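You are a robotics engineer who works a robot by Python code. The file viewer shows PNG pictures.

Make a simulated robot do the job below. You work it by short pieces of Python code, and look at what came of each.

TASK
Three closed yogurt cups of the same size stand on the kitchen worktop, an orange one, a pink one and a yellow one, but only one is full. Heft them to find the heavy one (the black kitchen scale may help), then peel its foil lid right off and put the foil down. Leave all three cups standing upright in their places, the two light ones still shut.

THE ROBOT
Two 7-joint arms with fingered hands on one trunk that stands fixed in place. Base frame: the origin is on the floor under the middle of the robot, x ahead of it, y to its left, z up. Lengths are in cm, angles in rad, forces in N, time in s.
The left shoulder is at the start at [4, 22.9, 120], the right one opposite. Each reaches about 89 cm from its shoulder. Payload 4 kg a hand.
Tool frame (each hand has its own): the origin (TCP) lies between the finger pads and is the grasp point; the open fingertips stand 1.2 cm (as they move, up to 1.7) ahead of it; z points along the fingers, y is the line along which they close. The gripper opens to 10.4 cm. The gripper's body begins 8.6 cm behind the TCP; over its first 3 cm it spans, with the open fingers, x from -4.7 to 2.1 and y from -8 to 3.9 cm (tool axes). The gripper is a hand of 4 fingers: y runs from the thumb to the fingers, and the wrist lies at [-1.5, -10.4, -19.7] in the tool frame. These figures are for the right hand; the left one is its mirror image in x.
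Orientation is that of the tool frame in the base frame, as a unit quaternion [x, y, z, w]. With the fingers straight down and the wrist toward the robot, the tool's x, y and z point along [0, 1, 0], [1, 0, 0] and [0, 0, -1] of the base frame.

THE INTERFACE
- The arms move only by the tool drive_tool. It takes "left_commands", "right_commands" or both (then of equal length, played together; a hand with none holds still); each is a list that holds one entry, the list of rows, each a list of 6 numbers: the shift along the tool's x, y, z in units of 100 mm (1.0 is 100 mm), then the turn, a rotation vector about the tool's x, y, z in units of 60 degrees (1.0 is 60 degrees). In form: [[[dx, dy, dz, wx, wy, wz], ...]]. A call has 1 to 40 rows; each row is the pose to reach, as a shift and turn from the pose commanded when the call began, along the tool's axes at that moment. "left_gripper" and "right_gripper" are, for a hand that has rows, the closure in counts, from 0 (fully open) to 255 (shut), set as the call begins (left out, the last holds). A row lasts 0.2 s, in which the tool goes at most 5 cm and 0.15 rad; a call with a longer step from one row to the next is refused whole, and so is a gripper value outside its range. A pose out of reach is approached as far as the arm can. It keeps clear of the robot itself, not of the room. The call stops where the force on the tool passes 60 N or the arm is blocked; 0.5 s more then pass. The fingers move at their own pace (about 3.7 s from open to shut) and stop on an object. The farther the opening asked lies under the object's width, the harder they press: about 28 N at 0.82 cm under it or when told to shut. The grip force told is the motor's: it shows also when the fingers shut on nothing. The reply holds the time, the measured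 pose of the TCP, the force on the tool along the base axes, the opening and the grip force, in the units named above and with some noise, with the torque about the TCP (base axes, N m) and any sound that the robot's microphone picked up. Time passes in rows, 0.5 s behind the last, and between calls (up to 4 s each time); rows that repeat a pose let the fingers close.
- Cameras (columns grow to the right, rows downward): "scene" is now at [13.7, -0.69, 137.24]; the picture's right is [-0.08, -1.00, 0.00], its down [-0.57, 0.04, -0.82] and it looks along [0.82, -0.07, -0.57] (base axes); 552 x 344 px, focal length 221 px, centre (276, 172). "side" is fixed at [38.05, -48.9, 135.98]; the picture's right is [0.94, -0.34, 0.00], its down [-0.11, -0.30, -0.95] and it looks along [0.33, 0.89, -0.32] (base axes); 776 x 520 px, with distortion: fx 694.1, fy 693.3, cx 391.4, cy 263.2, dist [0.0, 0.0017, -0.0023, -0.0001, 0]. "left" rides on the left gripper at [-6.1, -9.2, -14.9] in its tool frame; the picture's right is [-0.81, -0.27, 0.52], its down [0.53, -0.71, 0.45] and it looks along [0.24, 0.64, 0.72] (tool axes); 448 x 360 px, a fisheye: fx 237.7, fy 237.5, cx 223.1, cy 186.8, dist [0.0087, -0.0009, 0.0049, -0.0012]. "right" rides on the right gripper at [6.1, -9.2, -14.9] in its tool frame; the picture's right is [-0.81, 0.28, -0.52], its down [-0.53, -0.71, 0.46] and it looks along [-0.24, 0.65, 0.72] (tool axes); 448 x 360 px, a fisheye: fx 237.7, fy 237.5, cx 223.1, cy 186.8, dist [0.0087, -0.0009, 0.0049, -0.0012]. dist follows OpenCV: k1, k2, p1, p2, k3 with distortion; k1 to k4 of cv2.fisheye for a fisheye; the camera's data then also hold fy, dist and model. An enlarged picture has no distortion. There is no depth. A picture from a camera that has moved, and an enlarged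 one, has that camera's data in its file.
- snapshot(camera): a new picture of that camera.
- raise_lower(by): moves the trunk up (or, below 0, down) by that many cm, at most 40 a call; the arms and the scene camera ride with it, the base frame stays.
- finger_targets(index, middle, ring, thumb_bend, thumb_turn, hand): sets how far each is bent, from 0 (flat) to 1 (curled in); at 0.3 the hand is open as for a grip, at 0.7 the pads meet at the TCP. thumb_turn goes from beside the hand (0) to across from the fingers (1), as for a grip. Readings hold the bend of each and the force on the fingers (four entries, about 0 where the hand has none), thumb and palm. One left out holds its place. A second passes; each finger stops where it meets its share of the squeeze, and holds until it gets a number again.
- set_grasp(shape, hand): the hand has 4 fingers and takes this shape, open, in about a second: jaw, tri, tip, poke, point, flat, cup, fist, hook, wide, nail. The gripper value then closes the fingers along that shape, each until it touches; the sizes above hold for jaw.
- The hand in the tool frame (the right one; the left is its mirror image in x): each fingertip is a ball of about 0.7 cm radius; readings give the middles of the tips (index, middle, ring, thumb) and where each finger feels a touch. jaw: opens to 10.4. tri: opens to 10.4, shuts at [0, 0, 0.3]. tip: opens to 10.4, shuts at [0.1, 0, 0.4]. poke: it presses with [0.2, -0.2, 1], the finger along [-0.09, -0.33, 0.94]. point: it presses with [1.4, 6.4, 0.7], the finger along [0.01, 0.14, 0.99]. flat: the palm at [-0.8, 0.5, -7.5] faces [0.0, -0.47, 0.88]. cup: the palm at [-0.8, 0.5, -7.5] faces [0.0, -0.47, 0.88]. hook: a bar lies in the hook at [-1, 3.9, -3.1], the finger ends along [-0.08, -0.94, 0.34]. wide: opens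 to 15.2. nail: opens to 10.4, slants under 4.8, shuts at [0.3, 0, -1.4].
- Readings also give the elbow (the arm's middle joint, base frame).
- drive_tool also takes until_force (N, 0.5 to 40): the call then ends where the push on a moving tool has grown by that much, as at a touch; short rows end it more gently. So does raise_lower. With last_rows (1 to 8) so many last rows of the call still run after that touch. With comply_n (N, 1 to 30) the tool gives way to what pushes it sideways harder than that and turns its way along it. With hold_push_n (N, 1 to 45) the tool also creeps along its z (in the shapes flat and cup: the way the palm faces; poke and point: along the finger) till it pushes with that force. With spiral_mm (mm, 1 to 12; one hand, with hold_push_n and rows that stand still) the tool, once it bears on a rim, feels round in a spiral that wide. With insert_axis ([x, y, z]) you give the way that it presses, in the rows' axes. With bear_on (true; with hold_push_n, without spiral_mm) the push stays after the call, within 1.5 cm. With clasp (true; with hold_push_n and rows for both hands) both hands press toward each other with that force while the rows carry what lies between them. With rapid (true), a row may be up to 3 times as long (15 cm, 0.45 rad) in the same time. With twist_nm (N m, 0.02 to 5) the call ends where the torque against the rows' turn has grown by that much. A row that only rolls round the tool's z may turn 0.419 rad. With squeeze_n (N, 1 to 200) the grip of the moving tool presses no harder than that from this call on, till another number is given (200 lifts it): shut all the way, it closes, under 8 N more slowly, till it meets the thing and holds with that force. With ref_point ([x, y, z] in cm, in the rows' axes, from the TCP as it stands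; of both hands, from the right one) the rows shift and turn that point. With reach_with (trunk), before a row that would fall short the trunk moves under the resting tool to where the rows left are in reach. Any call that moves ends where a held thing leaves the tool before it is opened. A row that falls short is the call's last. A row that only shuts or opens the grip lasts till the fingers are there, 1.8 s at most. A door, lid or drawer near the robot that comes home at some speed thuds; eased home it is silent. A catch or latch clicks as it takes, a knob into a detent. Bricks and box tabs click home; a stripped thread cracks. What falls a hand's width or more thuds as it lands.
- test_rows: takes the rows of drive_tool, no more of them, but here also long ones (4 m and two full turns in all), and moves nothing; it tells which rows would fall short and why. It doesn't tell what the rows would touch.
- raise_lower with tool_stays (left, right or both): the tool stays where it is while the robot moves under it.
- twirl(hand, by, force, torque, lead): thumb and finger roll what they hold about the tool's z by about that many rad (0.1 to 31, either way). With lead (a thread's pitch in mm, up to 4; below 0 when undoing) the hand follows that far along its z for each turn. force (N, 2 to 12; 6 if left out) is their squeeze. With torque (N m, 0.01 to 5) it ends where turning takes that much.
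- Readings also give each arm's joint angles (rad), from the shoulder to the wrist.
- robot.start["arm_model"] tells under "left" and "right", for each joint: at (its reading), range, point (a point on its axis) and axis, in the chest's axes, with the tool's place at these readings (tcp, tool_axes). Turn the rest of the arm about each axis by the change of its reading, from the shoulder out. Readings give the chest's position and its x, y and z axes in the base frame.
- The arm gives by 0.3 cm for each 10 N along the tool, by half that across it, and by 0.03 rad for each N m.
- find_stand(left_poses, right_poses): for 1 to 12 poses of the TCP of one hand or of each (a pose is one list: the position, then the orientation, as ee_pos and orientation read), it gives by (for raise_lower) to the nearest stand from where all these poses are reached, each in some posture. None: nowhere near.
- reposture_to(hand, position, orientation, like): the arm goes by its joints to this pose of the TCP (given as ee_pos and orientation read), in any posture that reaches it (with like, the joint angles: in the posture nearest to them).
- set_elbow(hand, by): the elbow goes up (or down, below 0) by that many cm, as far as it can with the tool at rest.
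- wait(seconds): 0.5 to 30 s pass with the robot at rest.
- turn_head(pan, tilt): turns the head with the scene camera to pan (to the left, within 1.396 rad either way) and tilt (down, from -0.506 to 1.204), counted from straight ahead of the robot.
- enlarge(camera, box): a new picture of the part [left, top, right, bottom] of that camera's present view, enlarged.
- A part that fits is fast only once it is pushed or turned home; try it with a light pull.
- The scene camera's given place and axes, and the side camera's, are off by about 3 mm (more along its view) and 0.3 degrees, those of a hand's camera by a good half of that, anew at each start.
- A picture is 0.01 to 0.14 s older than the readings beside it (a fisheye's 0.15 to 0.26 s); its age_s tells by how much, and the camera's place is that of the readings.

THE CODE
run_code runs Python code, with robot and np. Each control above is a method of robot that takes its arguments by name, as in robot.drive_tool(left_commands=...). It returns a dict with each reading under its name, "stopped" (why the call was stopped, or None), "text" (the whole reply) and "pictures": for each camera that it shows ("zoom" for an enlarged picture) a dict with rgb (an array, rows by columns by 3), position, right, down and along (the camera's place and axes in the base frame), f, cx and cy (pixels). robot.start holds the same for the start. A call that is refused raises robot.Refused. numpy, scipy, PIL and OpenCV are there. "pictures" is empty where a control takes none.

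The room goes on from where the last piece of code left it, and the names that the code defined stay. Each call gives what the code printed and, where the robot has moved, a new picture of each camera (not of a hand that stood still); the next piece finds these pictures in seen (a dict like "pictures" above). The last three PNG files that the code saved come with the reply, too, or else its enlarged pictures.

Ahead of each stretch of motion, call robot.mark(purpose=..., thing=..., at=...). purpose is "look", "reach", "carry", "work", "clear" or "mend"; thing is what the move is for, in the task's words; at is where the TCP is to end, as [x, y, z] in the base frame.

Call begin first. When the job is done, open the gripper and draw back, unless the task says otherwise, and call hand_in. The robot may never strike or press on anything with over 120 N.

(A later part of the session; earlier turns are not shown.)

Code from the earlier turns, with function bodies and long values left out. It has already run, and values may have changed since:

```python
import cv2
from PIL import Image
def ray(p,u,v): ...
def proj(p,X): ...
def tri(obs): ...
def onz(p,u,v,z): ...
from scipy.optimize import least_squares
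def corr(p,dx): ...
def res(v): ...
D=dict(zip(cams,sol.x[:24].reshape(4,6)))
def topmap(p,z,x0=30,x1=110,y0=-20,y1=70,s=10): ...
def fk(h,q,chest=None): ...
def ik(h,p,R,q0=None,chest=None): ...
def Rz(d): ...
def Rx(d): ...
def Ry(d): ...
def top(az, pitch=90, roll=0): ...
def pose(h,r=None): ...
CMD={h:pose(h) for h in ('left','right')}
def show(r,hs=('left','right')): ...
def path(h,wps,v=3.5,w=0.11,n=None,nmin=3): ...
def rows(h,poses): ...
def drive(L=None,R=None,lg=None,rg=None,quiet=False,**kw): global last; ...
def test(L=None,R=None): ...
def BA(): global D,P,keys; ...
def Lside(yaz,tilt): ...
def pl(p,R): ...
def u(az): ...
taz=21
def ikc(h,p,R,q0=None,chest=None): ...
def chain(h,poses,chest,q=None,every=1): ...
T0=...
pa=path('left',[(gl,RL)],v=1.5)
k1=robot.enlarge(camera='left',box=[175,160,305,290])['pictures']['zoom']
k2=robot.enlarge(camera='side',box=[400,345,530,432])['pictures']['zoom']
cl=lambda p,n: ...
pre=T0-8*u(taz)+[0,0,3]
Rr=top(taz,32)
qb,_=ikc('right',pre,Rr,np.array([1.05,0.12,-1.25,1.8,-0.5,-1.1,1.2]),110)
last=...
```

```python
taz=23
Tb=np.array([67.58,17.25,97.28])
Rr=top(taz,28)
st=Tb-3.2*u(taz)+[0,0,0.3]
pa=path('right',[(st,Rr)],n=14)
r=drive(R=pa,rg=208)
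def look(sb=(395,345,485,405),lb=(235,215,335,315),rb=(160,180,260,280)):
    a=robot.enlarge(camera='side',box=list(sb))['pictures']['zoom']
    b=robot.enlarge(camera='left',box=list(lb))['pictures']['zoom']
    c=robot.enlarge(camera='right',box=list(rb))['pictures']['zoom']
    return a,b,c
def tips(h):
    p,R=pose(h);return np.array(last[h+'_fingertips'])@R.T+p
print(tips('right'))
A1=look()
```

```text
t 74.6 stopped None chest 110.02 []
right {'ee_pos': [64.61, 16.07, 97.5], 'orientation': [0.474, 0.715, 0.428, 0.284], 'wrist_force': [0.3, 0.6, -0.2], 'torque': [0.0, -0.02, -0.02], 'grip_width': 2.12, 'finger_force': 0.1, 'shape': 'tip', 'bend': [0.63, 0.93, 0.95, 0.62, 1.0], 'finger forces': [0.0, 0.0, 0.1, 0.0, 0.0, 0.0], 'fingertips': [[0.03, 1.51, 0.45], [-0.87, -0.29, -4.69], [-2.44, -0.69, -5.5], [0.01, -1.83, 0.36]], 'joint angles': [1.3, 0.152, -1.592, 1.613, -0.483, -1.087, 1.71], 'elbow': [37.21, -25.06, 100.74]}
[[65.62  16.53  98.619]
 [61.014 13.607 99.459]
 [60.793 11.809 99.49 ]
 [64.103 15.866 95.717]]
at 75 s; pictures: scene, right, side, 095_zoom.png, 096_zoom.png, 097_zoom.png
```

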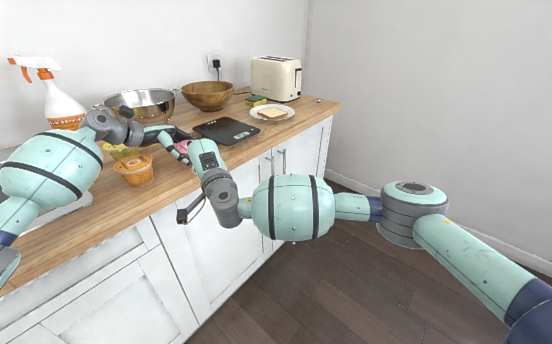

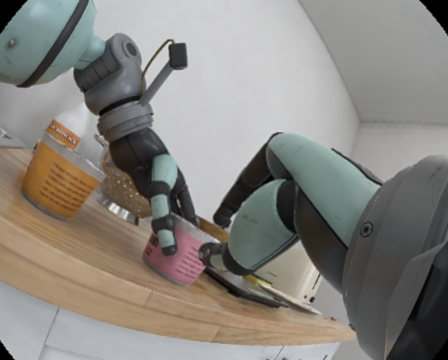

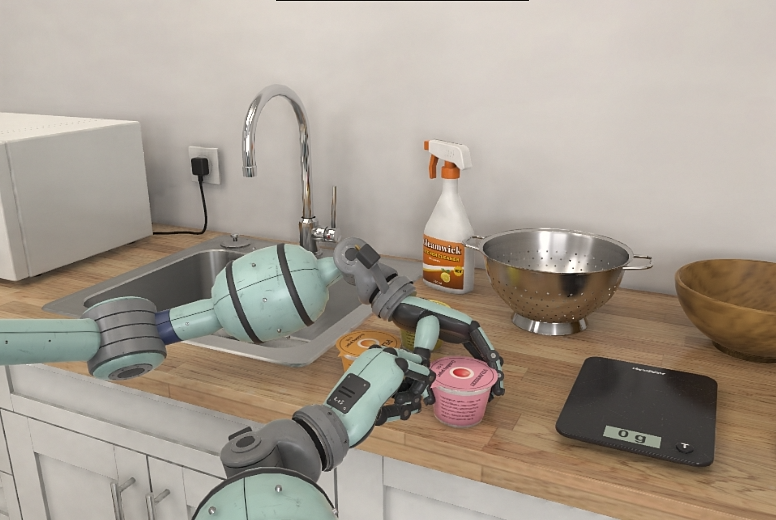

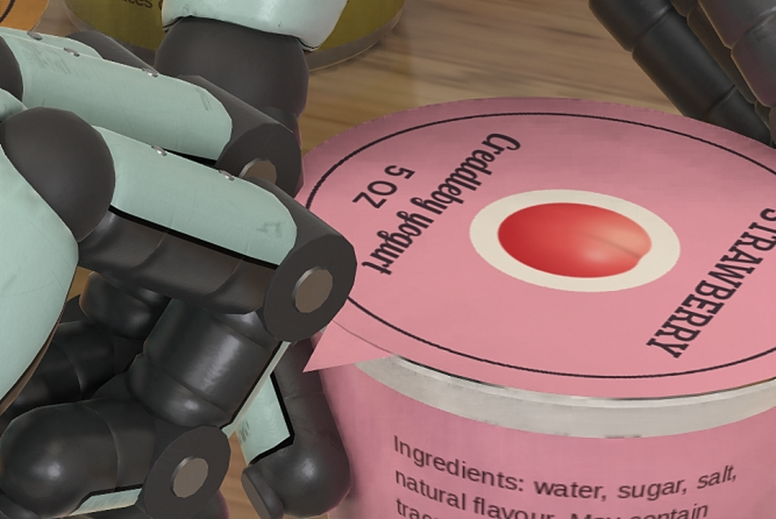

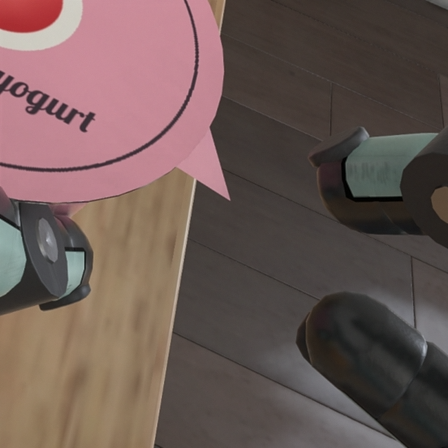

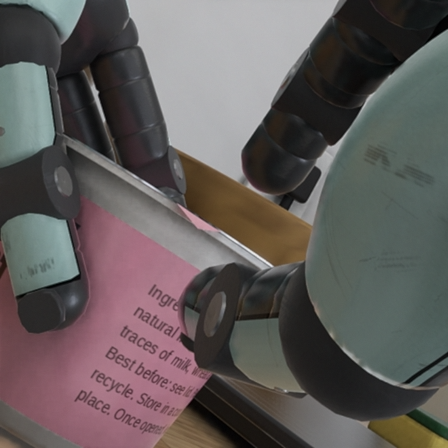

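```python
a_,b_,c_=[cl(p,n) for p,n in zip(A1,('side','left','right'))]
tp=tips('right')
print(proj(b_,tp[[0,3]]),proj(c_,tp[[0,3]]),proj(A1[1],tp[[0,3]]),proj(A1[2],tp[[0,3]]))
print('tip',tri([(a_,303,371),(b_,230,201)]),tri([(a_,303,371),(b_,230,201),(c_,198,228)]),tri([(b_,230,201),(c_,198,228)]))
print('t2',tri([(a_,392,355),(b_,209,130),(c_,220,231)]),'t1',tri([(b_,179,167),(c_,178,205)]))
print('c',tri([(a_,575,241),(b_,12,-2)]))
def overlay(p,pts,rad,fn,sc=2):
    im=cv2.resize(p['rgb'],None,fx=sc,fy=sc,interpolation=cv2.INTER_CUBIC)
    im=(255*(im/255.)**0.65).astype(np.uint8)
    for X,r_ in zip(pts,rad):
        if r_>0:
            d=X-p['position'];d/=np.linalg.norm(d);e1=np.cross(d,[0,0,1]);e1/=np.linalg.norm(e1);e2=np.cross(d,e1)
            th=np.linspace(0,6.283,40);c=X+r_*(np.outer(np.cos(th),e1)+np.outer(np.sin(th),e2))
            cv2.polylines(im,[np.round(proj(p,c)*sc).astype(np.int32)],True,(0,255,0),1)
        uv=proj(p,X)[0]*sc;cv2.circle(im,(int(uv[0]),int(uv[1])),2,(0,0,255),-1)
    Image.fromarray(im).save(fn)
overlay(b_,tp[[0,3]],[.7,.7],'o1.png');overlay(c_,tp[[0,3]],[.7,.7],'o2.png')
show(last,['left'])
```

```text
[[336.571 191.943]
 [330.609 341.055]] [[272.421 165.097]
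 [222.997 313.899]] [[335.401 198.253]
 [329.705 345.581]] [[276.258 160.268]
 [226.077 311.317]]
tip (array([66.418, 17.097, 97.006]), array([0.042, 0.042])) (array([66.435, 17.204, 96.928]), array([0.011, 0.15 , 0.146])) (array([66.445, 17.199, 96.924]), array([0.148, 0.148]))
t2 (array([67.604, 16.893, 97.121]), array([0.017, 0.161, 0.152])) t1 (array([67.188, 17.908, 97.145]), array([0.154, 0.154]))
c (array([71.265, 18.953, 97.165]), array([0.015, 0.015]))
t 74.6 stopped None chest 110.02 []
left {'ee_pos': [71.65, 19.14, 94.48], 'orientation': [0.692, 0.601, -0.302, 0.262], 'wrist_force': [0.0, 0.0, 0.8], 'torque': [-0.05, -0.05, 0.02], 'grip_width': 7.31, 'finger_force': 15.6, 'shape': 'jaw', 'bend': [0.41, 0.48, 0.47, 0.41, 1.0], 'finger forces': [7.5, 4.0, 0.0, 0.0, 11.4, 0.1], 'fingertips': [[-0.71, 4.26, 0.52], [1.13, 3.53, 0.44], [2.73, 3.72, 0.01], [0.12, -4.12, 0.39]], 'touch': [[-0.85, 3.86, -2.34], [1.02, 2.98, 0.48], None, [0.07, -3.63, -0.23]], 'joint angles': [1.114, 0.581, -0.66, 1.103, 1.536, -1.119, 0.326], 'elbow': [32.14, 40.44, 99.04]}
at 75 s; pictures: o1.png, o2.png
```

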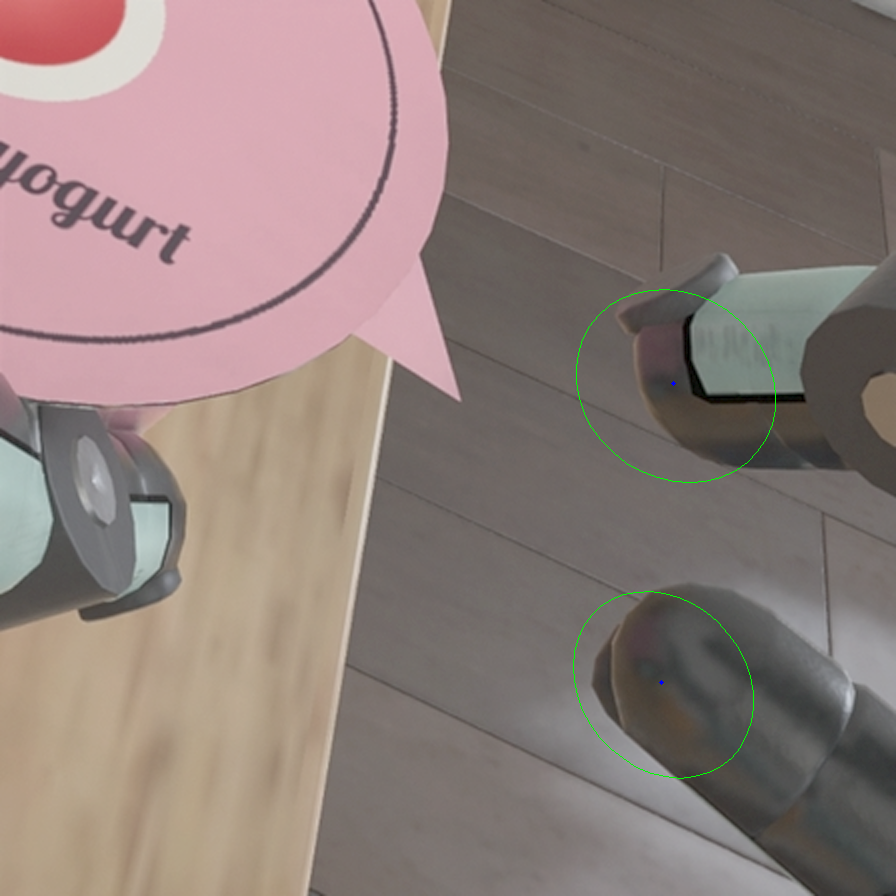

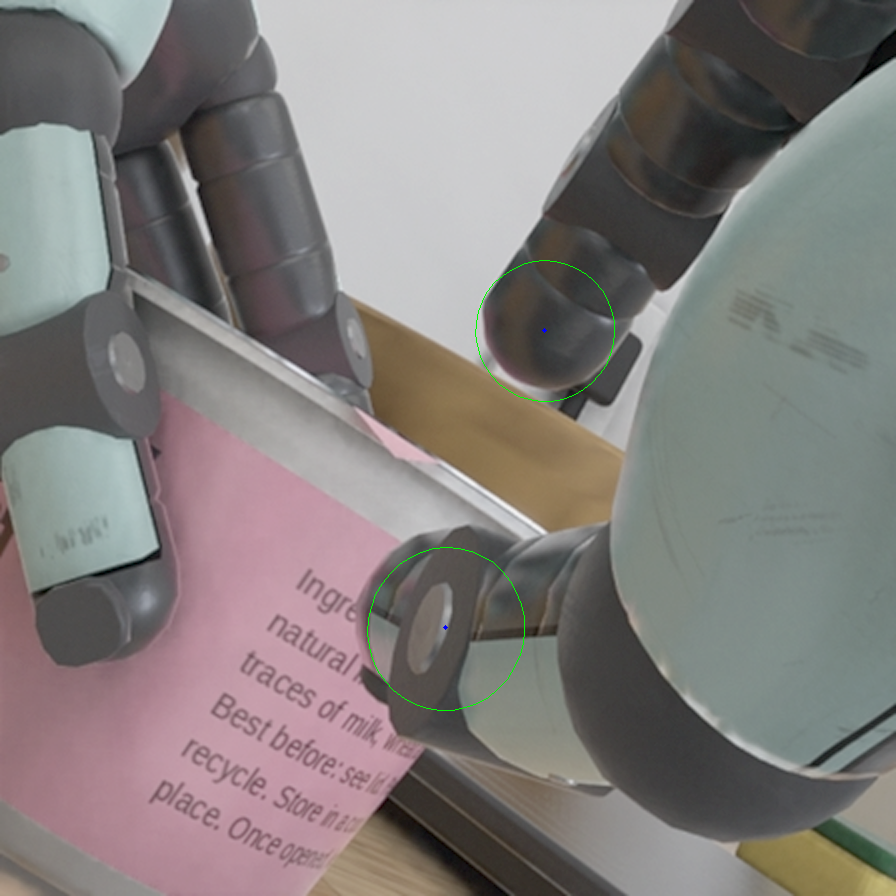

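```python
def shiftcam(p,X,uv):
    def f(t):
        q=dict(p);q['position']=p['position']+t
        return np.r_[(proj(q,X)-uv).ravel(),t*10]
    t=least_squares(f,np.zeros(3)).x;q=dict(p);q['position']=p['position']+t
    return q,t
b2,tb=shiftcam(b_,tp[[0,3]],np.array([[361,187],[351,335]]))
c2,tc=shiftcam(c_,tp[[0,3]],np.array([[275,162],[221,307]]))
print(tb,tc)
for nm,x,y in [('tip',(230,201),(198,228)),('t2',(209,130),(220,231)),('t1',(179,167),(178,205))]:
    print(nm,tri([(b2,*x),(c2,*y)]))
print(tips('left'))
```

```text
[ 0.087  0.308 -0.165] [-0.038 -0.046 -0.083]
tip (array([66.573, 17.295, 96.743]), array([0.009, 0.009]))
t2 (array([67.758, 16.981, 96.942]), array([0., 0.]))
t1 (array([67.325, 18.012, 96.969]), array([0.002, 0.002]))
[[75.747 17.687 94.645]
 [75.207 19.087 93.351]
 [75.592 20.45  92.471]
 [67.542 19.516 94.128]]
at 75 s; pictures: none, as the robot has not moved
```

```python
Tb=np.array([67.54,17.49,96.96]);taz=21.5
cpt=Tb-0.35*u(taz)+[0,0,0.15]
tgt=cpt-0.4*Rr[:,2]
robot.mark(purpose='reach',thing='tab of the foil lid of the pink cup',at=list(map(float,tgt)))
pa=path('right',[(tgt,Rr)],n=6)
r=drive(R=pa+[pa[-1]]);print(tgt)
tp=tips('right');print(tp)
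A2=look(sb=(395,345,485,405),lb=(245,220,325,300),rb=(175,195,255,275))
```

```text
t 76.5 stopped None chest 109.85 []
right {'ee_pos': [66.87, 17.26, 97.17], 'orientation': [0.475, 0.715, 0.427, 0.284], 'wrist_force': [0.3, 0.5, 0.5], 'torque': [0.0, -0.01, 0.0], 'grip_width': 2.12, 'finger_force': 0.0, 'shape': 'tip', 'bend': [0.63, 0.93, 0.95, 0.62, 1.0], 'finger forces': [0.0, 0.0, 0.0, 0.0, 0.0, 0.0], 'fingertips': [[0.03, 1.51, 0.45], [-0.87, -0.29, -4.69], [-2.44, -0.69, -5.5], [0.01, -1.83, 0.36]], 'joint angles': [1.306, 0.099, -1.588, 1.491, -0.492, -1.023, 1.742], 'elbow': [37.25, -23.16, 101.04]}
[66.889 17.224 97.298]
[[67.883 17.719 98.286]
 [63.272 14.806 99.138]
 [63.048 13.009 99.17 ]
 [66.359 17.055 95.388]]
at 76 s; pictures: scene, right, side, 100_zoom.png, 101_zoom.png, 102_zoom.png
```

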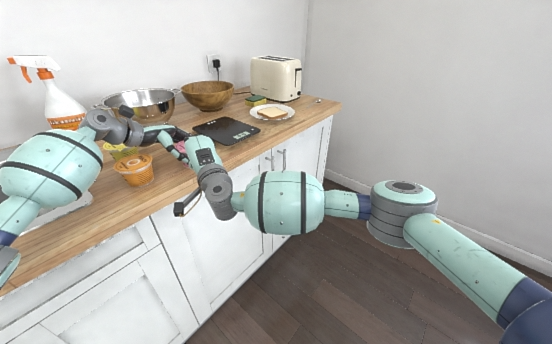

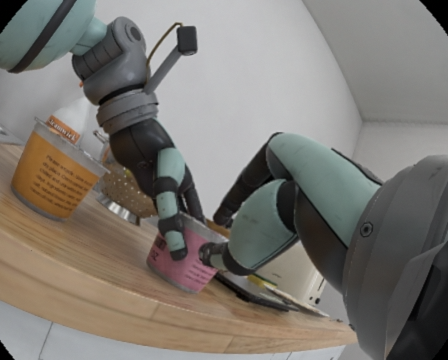

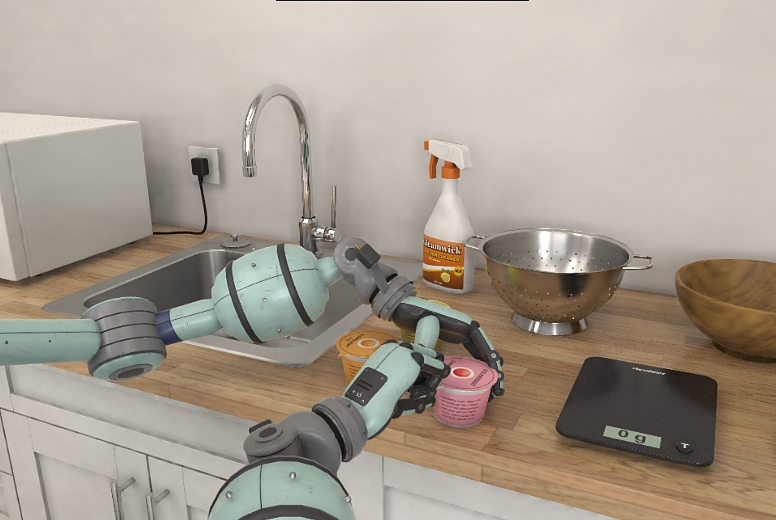

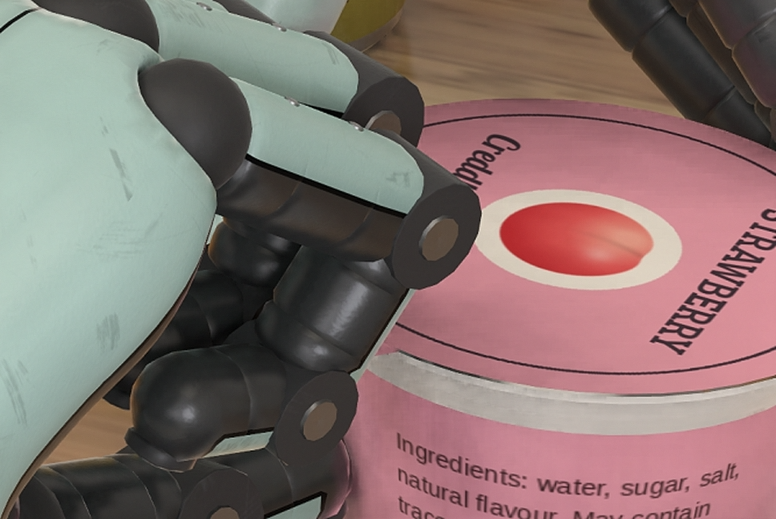

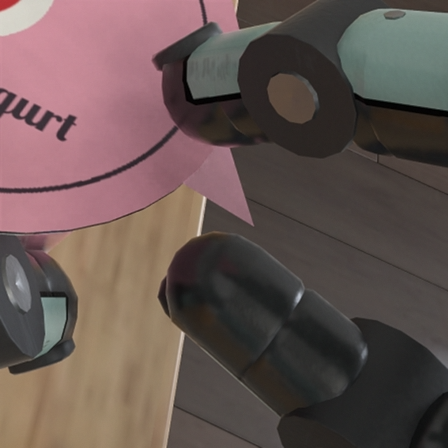

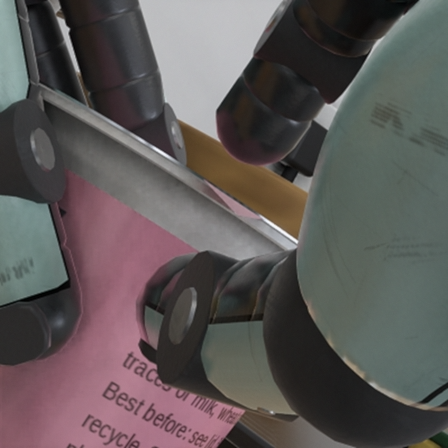

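```python
r=drive(R=[CMD['right']],rg=255)
tp=tips('right');print(tp);show(last,['left'])
A3=look(sb=(385,330,520,420),lb=(245,220,325,300),rb=(175,195,255,275))
```

```text
t 78.2 stopped None chest 109.85 [('left_mean force', [0.24, 0.37, 0.24]), ('right_mean force', [-0.21, -0.28, 0.38])]
right {'ee_pos': [66.85, 17.31, 97.33], 'orientation': [0.472, 0.713, 0.432, 0.287], 'wrist_force': [-1.4, -1.5, 2.1], 'mean force': [-0.21, -0.28, 0.38], 'torque': [0.08, -0.27, 0.02], 'grip_width': 0.29, 'finger_force': 22.3, 'shape': 'tip', 'bend': [0.71, 0.97, 0.98, 0.69, 1.0], 'finger forces': [27.7, 0.0, 0.0, 0.0, 21.4, 0.0], 'fingertips': [[0.22, 0.43, 0.23], [-0.91, -0.23, -5.34], [-2.48, -0.67, -5.93], [0.02, -0.69, 0.24]], 'touch': [[0.1, 0.4, 0.9], None, None, [0.19, -0.29, 0.09]], 'joint angles': [1.302, 0.101, -1.588, 1.491, -0.511, -1.025, 1.752], 'elbow': [37.22, -23.48, 100.94]}
[[67.135 17.67  97.605]
 [62.744 14.588 99.595]
 [62.687 12.859 99.48 ]
 [66.745 17.286 96.607]]
t 78.2 stopped None chest 109.85 [('left_mean force', [0.24, 0.37, 0.24]), ('right_mean force', [-0.21, -0.28, 0.38])]
left {'ee_pos': [71.59, 19.18, 94.51], 'orientation': [0.692, 0.601, -0.304, 0.26], 'wrist_force': [1.3, 1.7, 0.1], 'mean force': [0.24, 0.37, 0.24], 'torque': [-0.1, 0.15, -0.05], 'grip_width': 7.31, 'finger_force': 14.4, 'shape': 'jaw', 'bend': [0.41, 0.48, 0.47, 0.41, 1.0], 'finger forces': [8.4, 3.9, 0.0, 0.0, 12.0, 0.0], 'fingertips': [[-0.6, 4.32, 0.47], [1.13, 3.53, 0.44], [2.73, 3.72, 0.01], [0.16, -4.14, 0.42]], 'touch': [[-0.93, 4.02, -2.43], [1.05, 3.02, 0.46], None, [-0.03, -3.62, -0.21]], 'joint angles': [1.117, 0.579, -0.66, 1.098, 1.538, -1.126, 0.325], 'elbow': [31.87, 40.0, 99.0]}
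at 78 s; pictures: scene, right, side, 105_zoom.png, 106_zoom.png, 107_zoom.png
```

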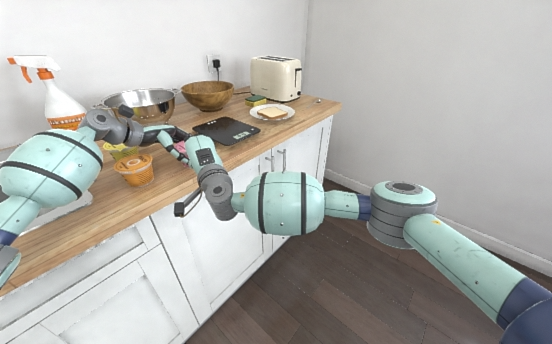

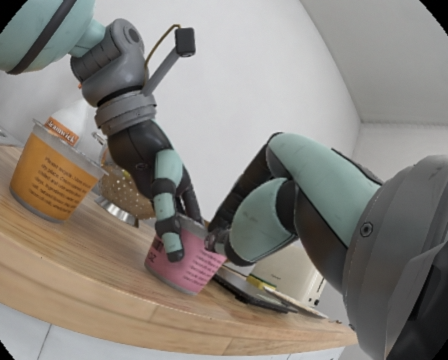

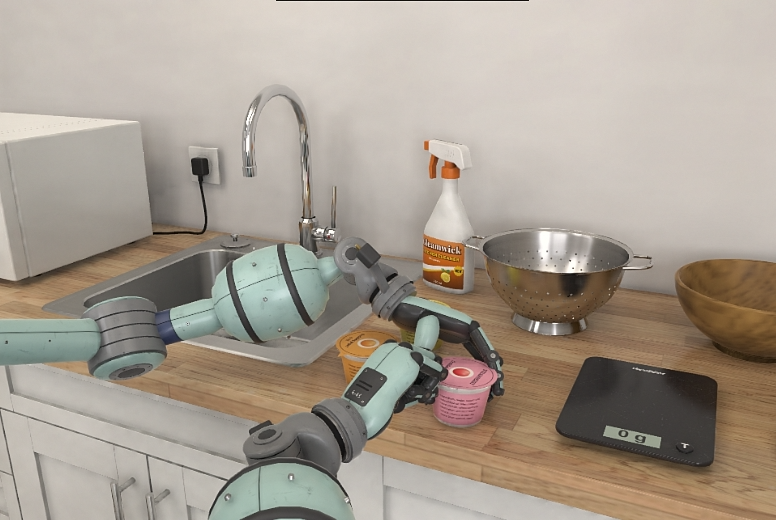

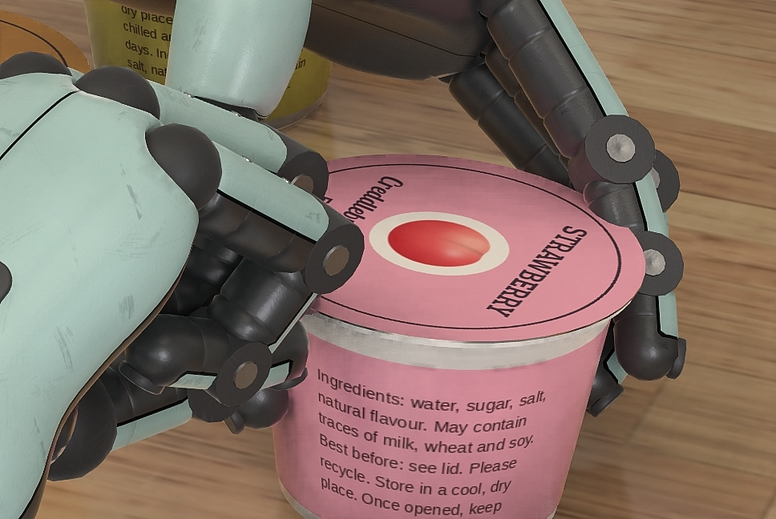

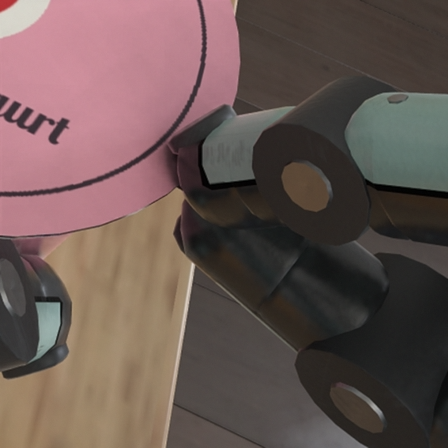

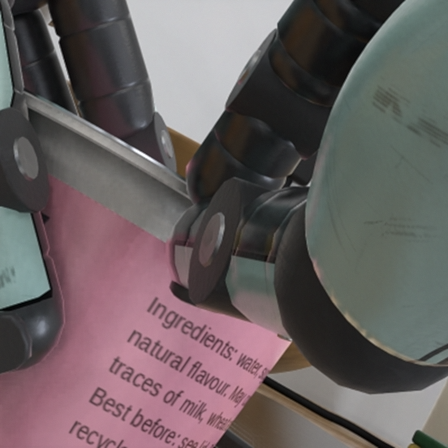

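```python
pp=np.array([0.1,-0.1,0.3])
def peelpose(s,hh,pt,yaw=23):
    R=top(yaw,pt);return (Tb+s*u(taz)+[0,0,hh]-R@pp+0.1*u(taz+90),R)
end=peelpose(8.8,9.6,48,30)
robot.mark(purpose='work',thing='foil lid of the pink cup (peel off)',at=list(map(float,end[0])))
pa=path('right',[peelpose(-0.25,0.8,29),peelpose(0.5,1.7,31)],n=8)
r=drive(R=pa);show(last,['left']);print([l for l in r['text'].split('\n') if not l.startswith(('left','right'))])
A4=look(sb=(385,330,520,420),lb=(225,195,325,295),rb=(165,190,265,290))
```

```text
t 79.1 stopped stopped in row 3 (right hand): the held thing left the tool; the commanded pose is now the measured one chest 109.84 []
right {'ee_pos': [67.06, 17.21, 97.72], 'orientation': [0.476, 0.718, 0.423, 0.281], 'wrist_force': [-0.2, -0.8, 0.8], 'torque': [0.01, -0.03, 0.01], 'grip_width': 0.06, 'finger_force': 4.8, 'shape': 'tip', 'bend': [0.73, 0.94, 0.96, 0.73, 1.0], 'finger forces': [0.0, 0.0, 0.0, 0.1, 0.1, 0.1], 'fingertips': [[0.36, -0.1, 0.06], [-0.89, -0.38, -4.89], [-2.5, -0.69, -5.66], [-0.68, 0.21, 0.01]], 'joint angles': [1.316, 0.101, -1.58, 1.496, -0.466, -1.018, 1.726], 'elbow': [37.74, -23.4, 101.33]}
t 79.1 stopped stopped in row 3 (right hand): the held thing left the tool; the commanded pose is now the measured one chest 109.84 []
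left {'ee_pos': [71.59, 19.13, 94.5], 'orientation': [0.693, 0.601, -0.302, 0.261], 'wrist_force': [1.1, 0.1, -0.5], 'torque': [-0.02, -0.01, -0.05], 'grip_width': 7.12, 'finger_force': 14.9, 'shape': 'jaw', 'bend': [0.42, 0.48, 0.47, 0.42, 1.0], 'finger forces': [7.0, 3.8, 0.1, 0.0, 10.5, 0.0], 'fingertips': [[-0.6, 4.32, 0.47], [1.13, 3.53, 0.44], [2.73, 3.72, 0.01], [0.16, -4.14, 0.42]], 'touch': [[-0.87, 3.89, -2.66], [0.99, 2.92, 0.5], None, [0.0, -3.56, -0.21]], 'joint angles': [1.114, 0.581, -0.656, 1.1, 1.538, -1.119, 0.321], 'elbow': [31.79, 40.15, 98.83]}
['time_s: 79.1', 'trunk travel left (down, up): [-30.5, 20.2]', 'chest position: [1.47, 0.07, 109.84]', 'chest axes: [[0.9999, 0.0, -0.014], [0.0, 1.0, 0.0], [0.014, 0.0, 0.9999]]', 'head pan, tilt: [-0.079, 0.593]', 'stopped in row 3 (right hand): the held thing left the tool; the commanded pose is now the measured one']
at 79 s; pictures: scene, right, side, 110_zoom.png, 111_zoom.png, 112_zoom.png
```

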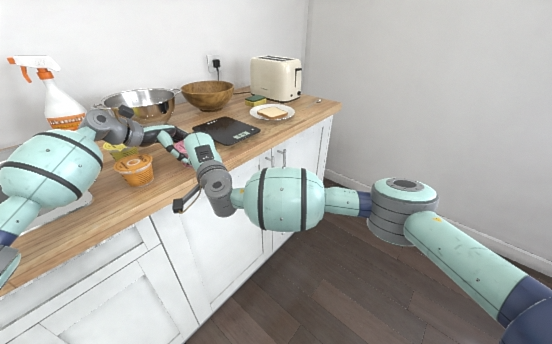

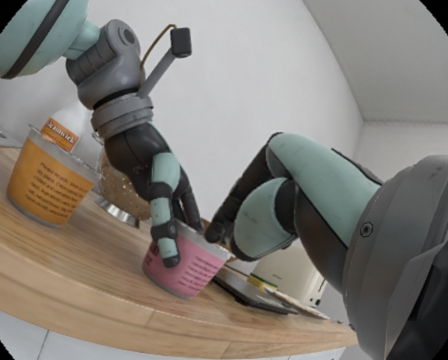

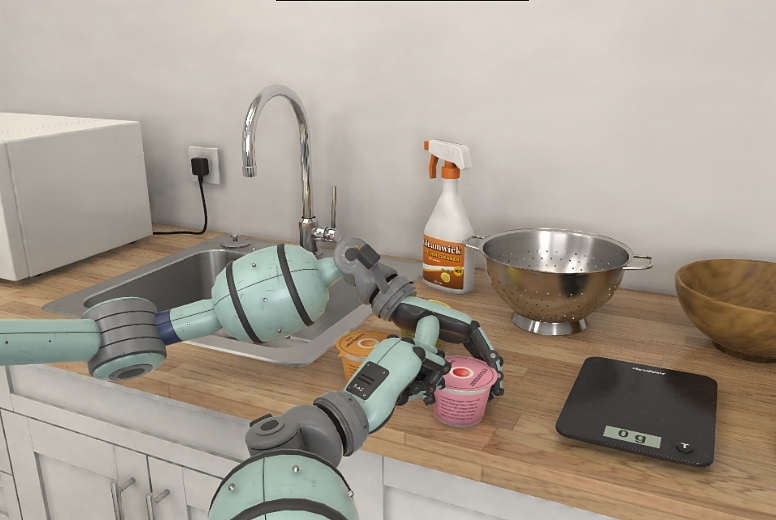

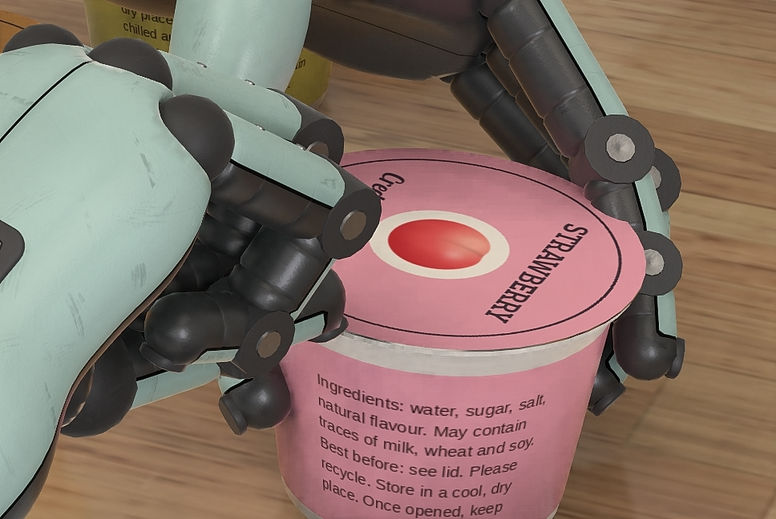

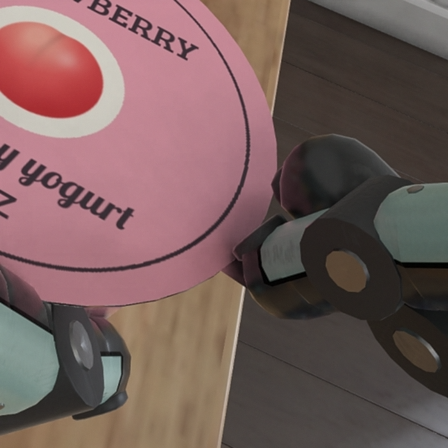

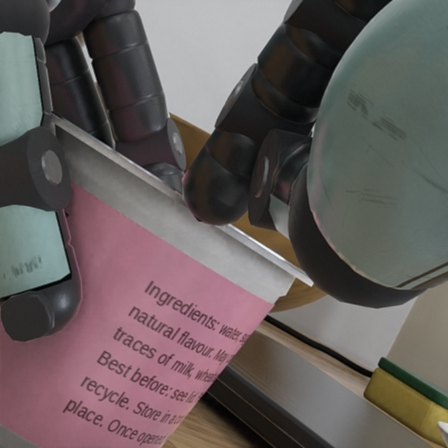

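```python
Rr=top(23,20)
st=Tb-2.2*u(taz)+[0,0,0.3]
robot.mark(purpose='mend',thing='tab of the foil lid of the pink cup',at=list(map(float,st)))
pa=path('right',[(st,Rr)],n=6)
r=drive(R=pa+[pa[-1]],rg=215);show(last,['left'])
tp=tips('right');print(tp)
A5=look(sb=(400,345,530,432),lb=(205,185,325,305),rb=(135,195,245,305))
```

```text
t 80.8 stopped None chest 109.85 []
right {'ee_pos': [65.48, 16.68, 97.25], 'orientation': [0.452, 0.683, 0.479, 0.316], 'wrist_force': [0.1, 0.4, 0.7], 'torque': [-0.01, -0.01, 0.02], 'grip_width': 1.59, 'finger_force': 0.1, 'shape': 'tip', 'bend': [0.61, 0.93, 0.95, 0.62, 1.0], 'finger forces': [0.0, 0.0, 0.0, 0.0, 0.0, 0.1], 'fingertips': [[-0.1, 1.62, 0.42], [-0.88, -0.39, -4.74], [-2.47, -0.68, -5.56], [-0.11, -1.7, 0.29]], 'joint angles': [1.236, 0.119, -1.597, 1.511, -0.735, -1.072, 1.843], 'elbow': [36.72, -23.78, 98.72]}
t 80.8 stopped None chest 109.85 []
left {'ee_pos': [71.44, 19.13, 94.48], 'orientation': [0.692, 0.601, -0.302, 0.261], 'wrist_force': [-0.2, 0.0, 0.6], 'torque': [0.0, -0.03, 0.0], 'grip_width': 7.11, 'finger_force': 14.8, 'shape': 'jaw', 'bend': [0.42, 0.49, 0.47, 0.42, 0.99], 'finger forces': [7.0, 3.6, 0.0, 0.0, 10.4, 0.0], 'fingertips': [[-0.6, 4.32, 0.47], [1.09, 3.37, 0.49], [2.73, 3.72, 0.01], [-0.05, -4.01, 0.35]], 'touch': [[-0.73, 3.89, -2.56], [0.95, 2.91, 0.48], None, [-0.12, -3.63, -0.22]], 'joint angles': [1.114, 0.581, -0.658, 1.105, 1.536, -1.121, 0.326], 'elbow': [31.64, 40.43, 98.98]}
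[[66.392 16.958 98.629]
 [61.604 14.071 98.501]
 [61.426 12.268 98.506]
 [65.239 16.46  95.553]]
at 81 s; pictures: scene, right, side, 115_zoom.png, 116_zoom.png, 117_zoom.png
```

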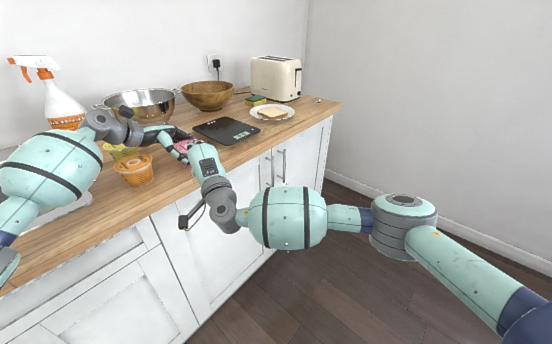

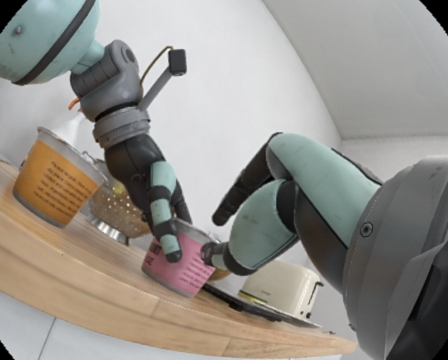

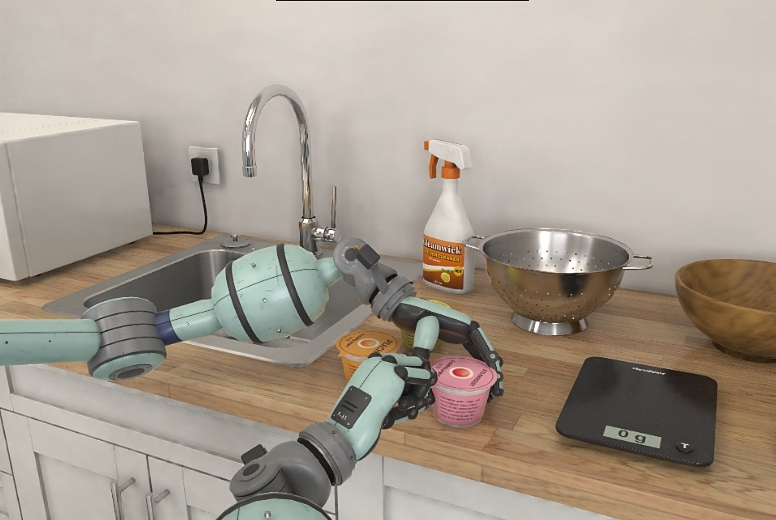

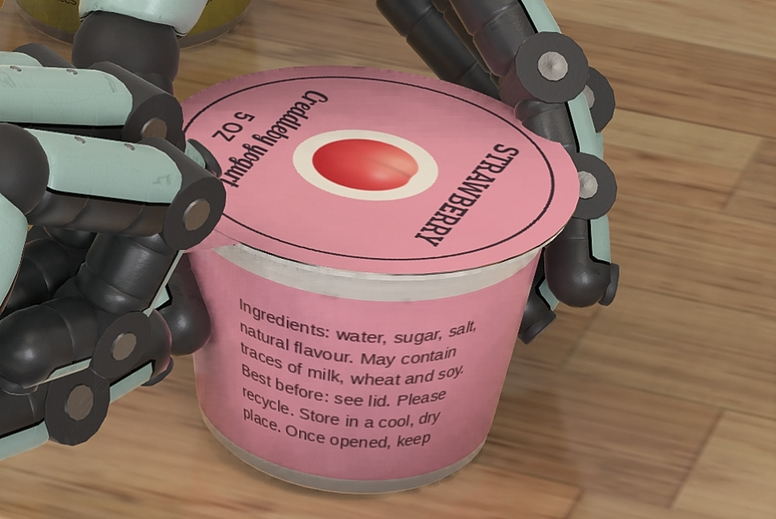

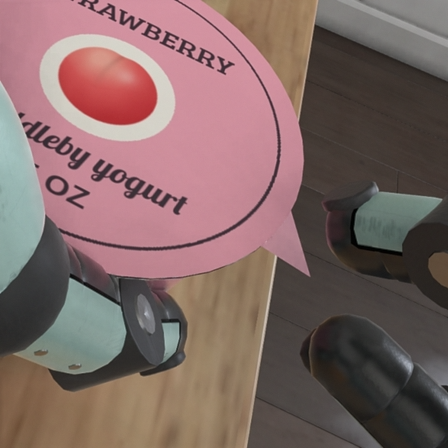

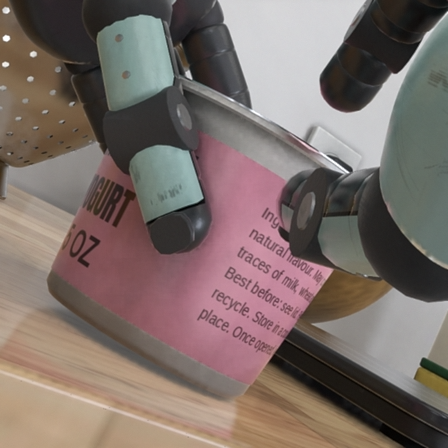

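```python
from scipy.ndimage import map_coordinates, gaussian_filter
B5=look(sb=(410,365,470,405),lb=(260,230,320,290),rb=(185,205,245,265))
a_,b_,c_=[cl(p,n) for p,n in zip(A5,('side','left','right'))]
def circ(x,th,dr=0):
    n=np.array([x[3],x[4],1.]);n/=np.linalg.norm(n);e1=np.cross([0,1,0],n);e1/=np.linalg.norm(e1);e2=np.cross(n,e1)
    return x[:3]+(x[5]+dr)*(np.outer(np.cos(th),e1)+np.outer(np.sin(th),e2))
def fitlid(views,x0):
    x=np.array(x0,float)
    for it,w in enumerate((0.35,0.25,0.15)):
        pts=[]
        for p,rng in views:
            th=np.radians(np.arange(rng[0],rng[1],4));g=gaussian_filter(p['rgb'][...,0].astype(float),1)
            drs=np.linspace(-w,w,41);UV=np.array([proj(p,circ(x,th,d)) for d in drs])
            I=map_coordinates(g,[UV[...,1],UV[...,0]],order=1,cval=255)
            k=I.argmin(0);ok=(k>2)&(k<38)
            pts+=[ray(p,*UV[k[i],i]) for i in range(len(th)) if ok[i]]
        O=np.array([a for a,b in pts]);Dd=np.array([b for a,b in pts])
        def f(x):
            n=np.array([x[3],x[4],1.]);t=((x[:3]-O)@n)/(Dd@n)
            return np.linalg.norm(O+Dd*t[:,None]-x[:3],axis=1)-x[5]
        s=least_squares(f,x,loss='soft_l1',f_scale=0.03);x=s.x
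    return x,len(pts),np.median(np.abs(s.fun))
cc=tri([(a_,365,164),(b_,105,85)]);print(cc)
print(fitlid([(a_,(-140,150)),(b_,(160,340))],np.r_[cc[0],0.02,-0.09,3.75]))
```

```text
(array([71.291, 19.12 , 97.135]), array([0., 0.]))
(array([71.243, 19.037, 97.182,  0.035, -0.04 ,  3.781]), 108, np.float64(0.006195833967143294))
at 81 s; pictures: 119_zoom.png, 120_zoom.png, 121_zoom.png
```

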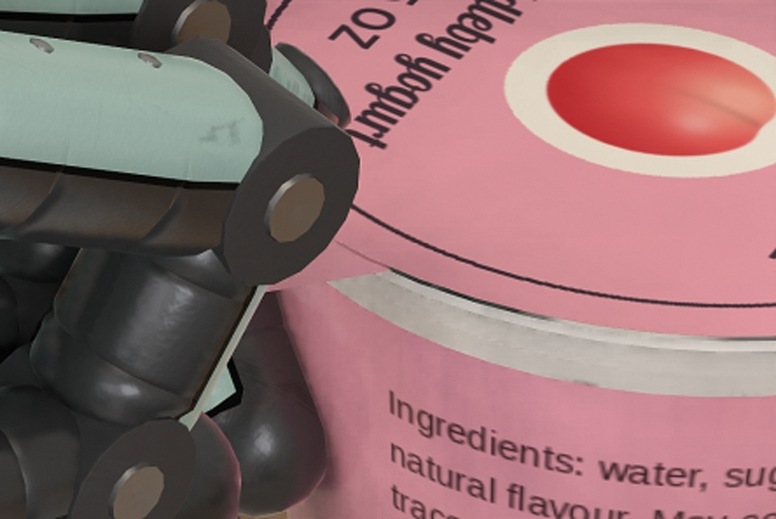

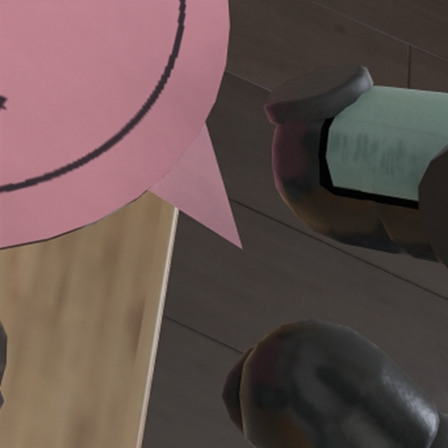

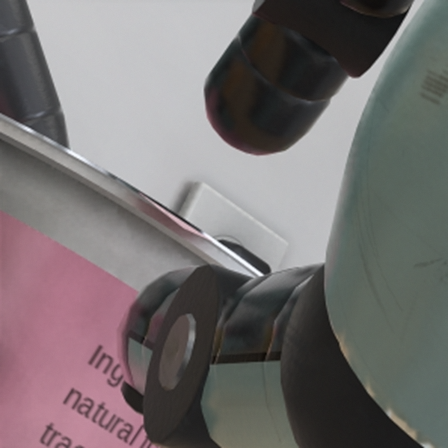

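```python
a_,b_,c_=[cl(p,n) for p,n in zip(B5,('side','left','right'))]
t1=tri([(a_,337,243),(b_,149,190)]);t2=tri([(a_,388,269),(b_,206,122)]);print(t1,t2)
xl=fitlid([(cl(A5[0],'side'),(-140,150)),(cl(A5[1],'left'),(160,340))],np.r_[cc[0],0.02,-0.09,3.75])[0]
def onlid(p,u_,v_,x,dz=0):
    o,d=ray(p,u_,v_);n=np.array([x[3],x[4],1.]);return o+d*((x[:3]+[0,0,dz]-o)@n)/(d@n)
q1,q2=onlid(b_,149,190,xl),onlid(b_,206,122,xl);qm=(q1+q2)/2
print(q1,q2,qm,np.degrees(np.arctan2(*(xl[:2]-qm[:2])[::-1])),np.linalg.norm(qm-xl[:3]))
for dz in (0,-.15,-.3,-.45):
    q=onlid(b_,242,249,xl,dz);print(dz,q,np.linalg.norm(q-q1),np.linalg.norm(q-q2))
print(tp, proj(b_,tp[[0,3]]),proj(c_,tp[[0,3]]))
rim=circ(xl,np.radians(np.arange(150,260,10)),0.45)
overlay(b_,list(tp[[0,3]])+[q1,q2],[.63,.63,0,0],'o1.png');overlay(c_,list(tp[[0,3]])+list(rim),[.63,.63]+[0]*len(rim),'o2.png')
overlay(a_,list(tp[[0,3]])+[q1,q2],[.63,.63,0,0],'o3.png',1)
```

```text
(array([67.258, 17.717, 96.998]), array([0.14, 0.14])) (array([67.503, 16.846, 97.193]), array([0.009, 0.009]))
[67.027 18.007 97.288] [67.482 16.881 97.227] [67.254 17.444 97.258] 21.773274168199546 4.295583582817263
0 [66.22  17.452 97.294] 0.9791700843513237 1.3862540509956751
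-0.15 [66.257 17.324 97.138] 1.0400781224324278 1.3056751016123285
-0.3 [66.293 17.197 96.982] 1.1353059750797774 1.253811531951322
-0.45 [66.33  17.069 96.825] 1.2570781689920734 1.2342884403384804
[[66.392 16.958 98.629]
 [61.604 14.071 98.501]
 [61.426 12.268 98.506]
 [65.239 16.46  95.553]] [[338.449 147.825]
 [292.606 386.024]] [[272.341  99.828]
 [192.355 346.666]]
at 81 s; pictures: o1.png, o2.png, o3.png
```

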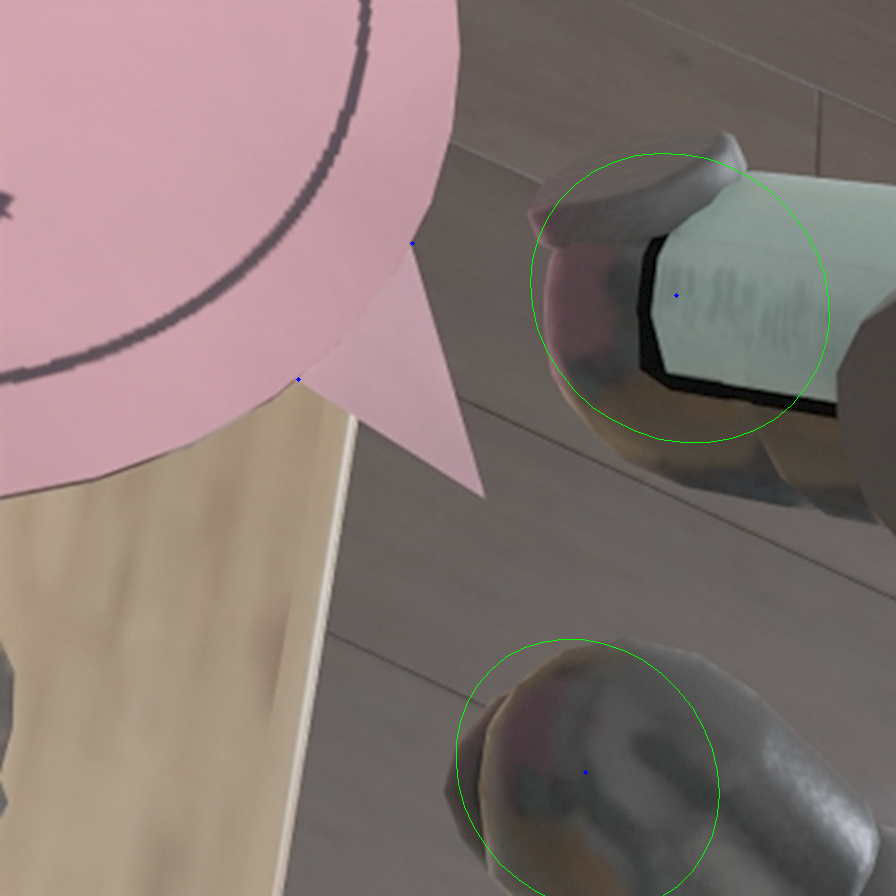

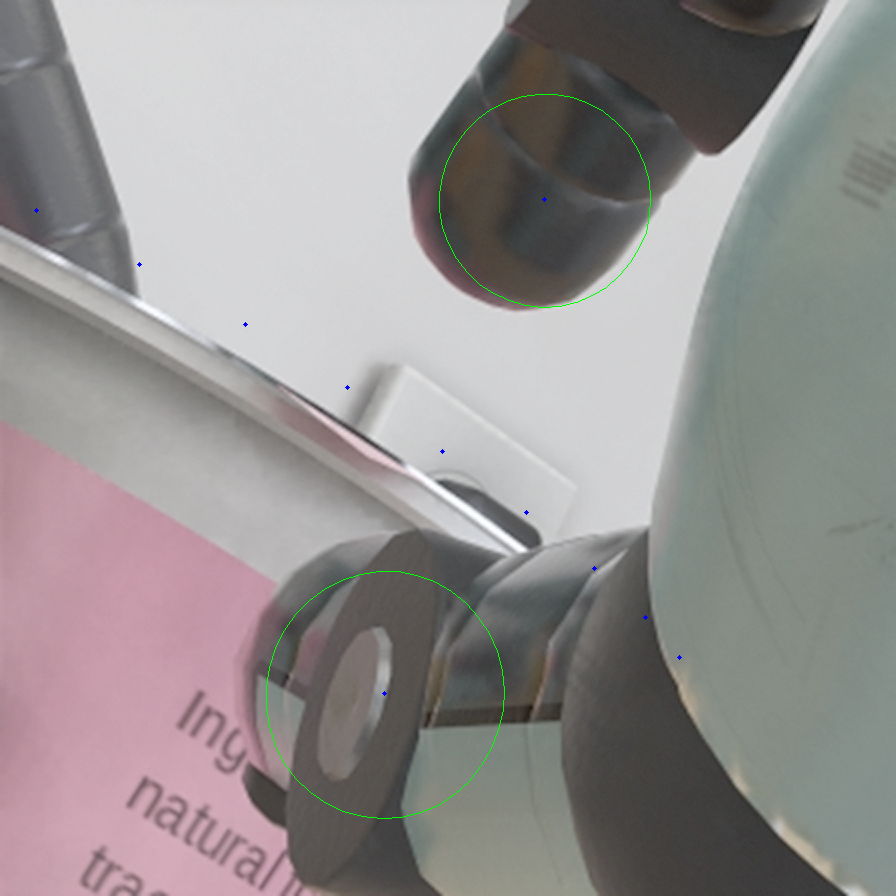

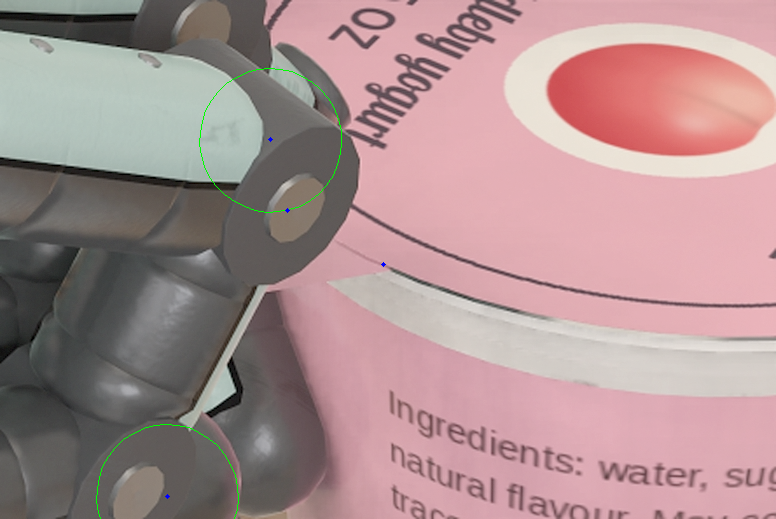

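```python
p_,R_=pose('right');tt=np.array([[0.02,1.62,0.42],[0.0,-1.68,0.32]])@R_.T+p_
b2,tb=shiftcam(b_,tt,np.array([[348,160],[305,388]]))
c2,tc=shiftcam(c_,tt,np.array([[258,100],[178,334]]))
print(tb,tc)
for nm,x,y in [('tip',(242,249),(187,230)),('t2',(206,122),(207,234)),('t1',(149,190),(140,193))]:
    print(nm,tri([(b2,*x),(c2,*y)]))
Tb=np.array([67.37,17.42,96.98])
for pt in (0,-8):
    test(R=path('right',[(Tb-0.7*u(taz),top(22,pt))]))
    chain('right',[(Tb-0.7*u(taz),top(22,pt))],110)
```

```text
[0.035 0.307 0.157] [-0.406 -0.092 -0.052]
tip (array([66.415, 17.157, 96.79 ]), array([0.048, 0.048]))
t2 (array([67.613, 16.964, 97.09 ]), array([0.022, 0.022]))
t1 (array([67.187, 17.955, 97.061]), array([0.051, 0.051]))
every row is in reach
right fingertips at the last pose, as now bent (base frame): [[67.1, 17.3, 98.7], [62.6, 14.5, 96.6], [62.4, 12.7, 96.3], [67.0, 17.1, 95.4]]
[66.719 17.163 96.98 ] [ 1.193 -0.049 -1.772  1.075 -1.166 -1.244  2.321] 0.0 elb [ 35.667 -18.22   96.835] wr [48.991  8.384 85.901]
every row is in reach
right fingertips at the last pose, as now bent (base frame): [[66.9, 17.2, 98.7], [62.7, 14.6, 96.0], [62.5, 12.8, 95.6], [67.2, 17.2, 95.4]]
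[66.719 17.163 96.98 ] [ 1.181 -0.145 -1.857  0.858 -1.243 -1.363  2.487] 0.0 elb [ 34.858 -15.003  96.452] wr [50.707  9.079 83.273]
at 81 s; pictures: scene, side
```

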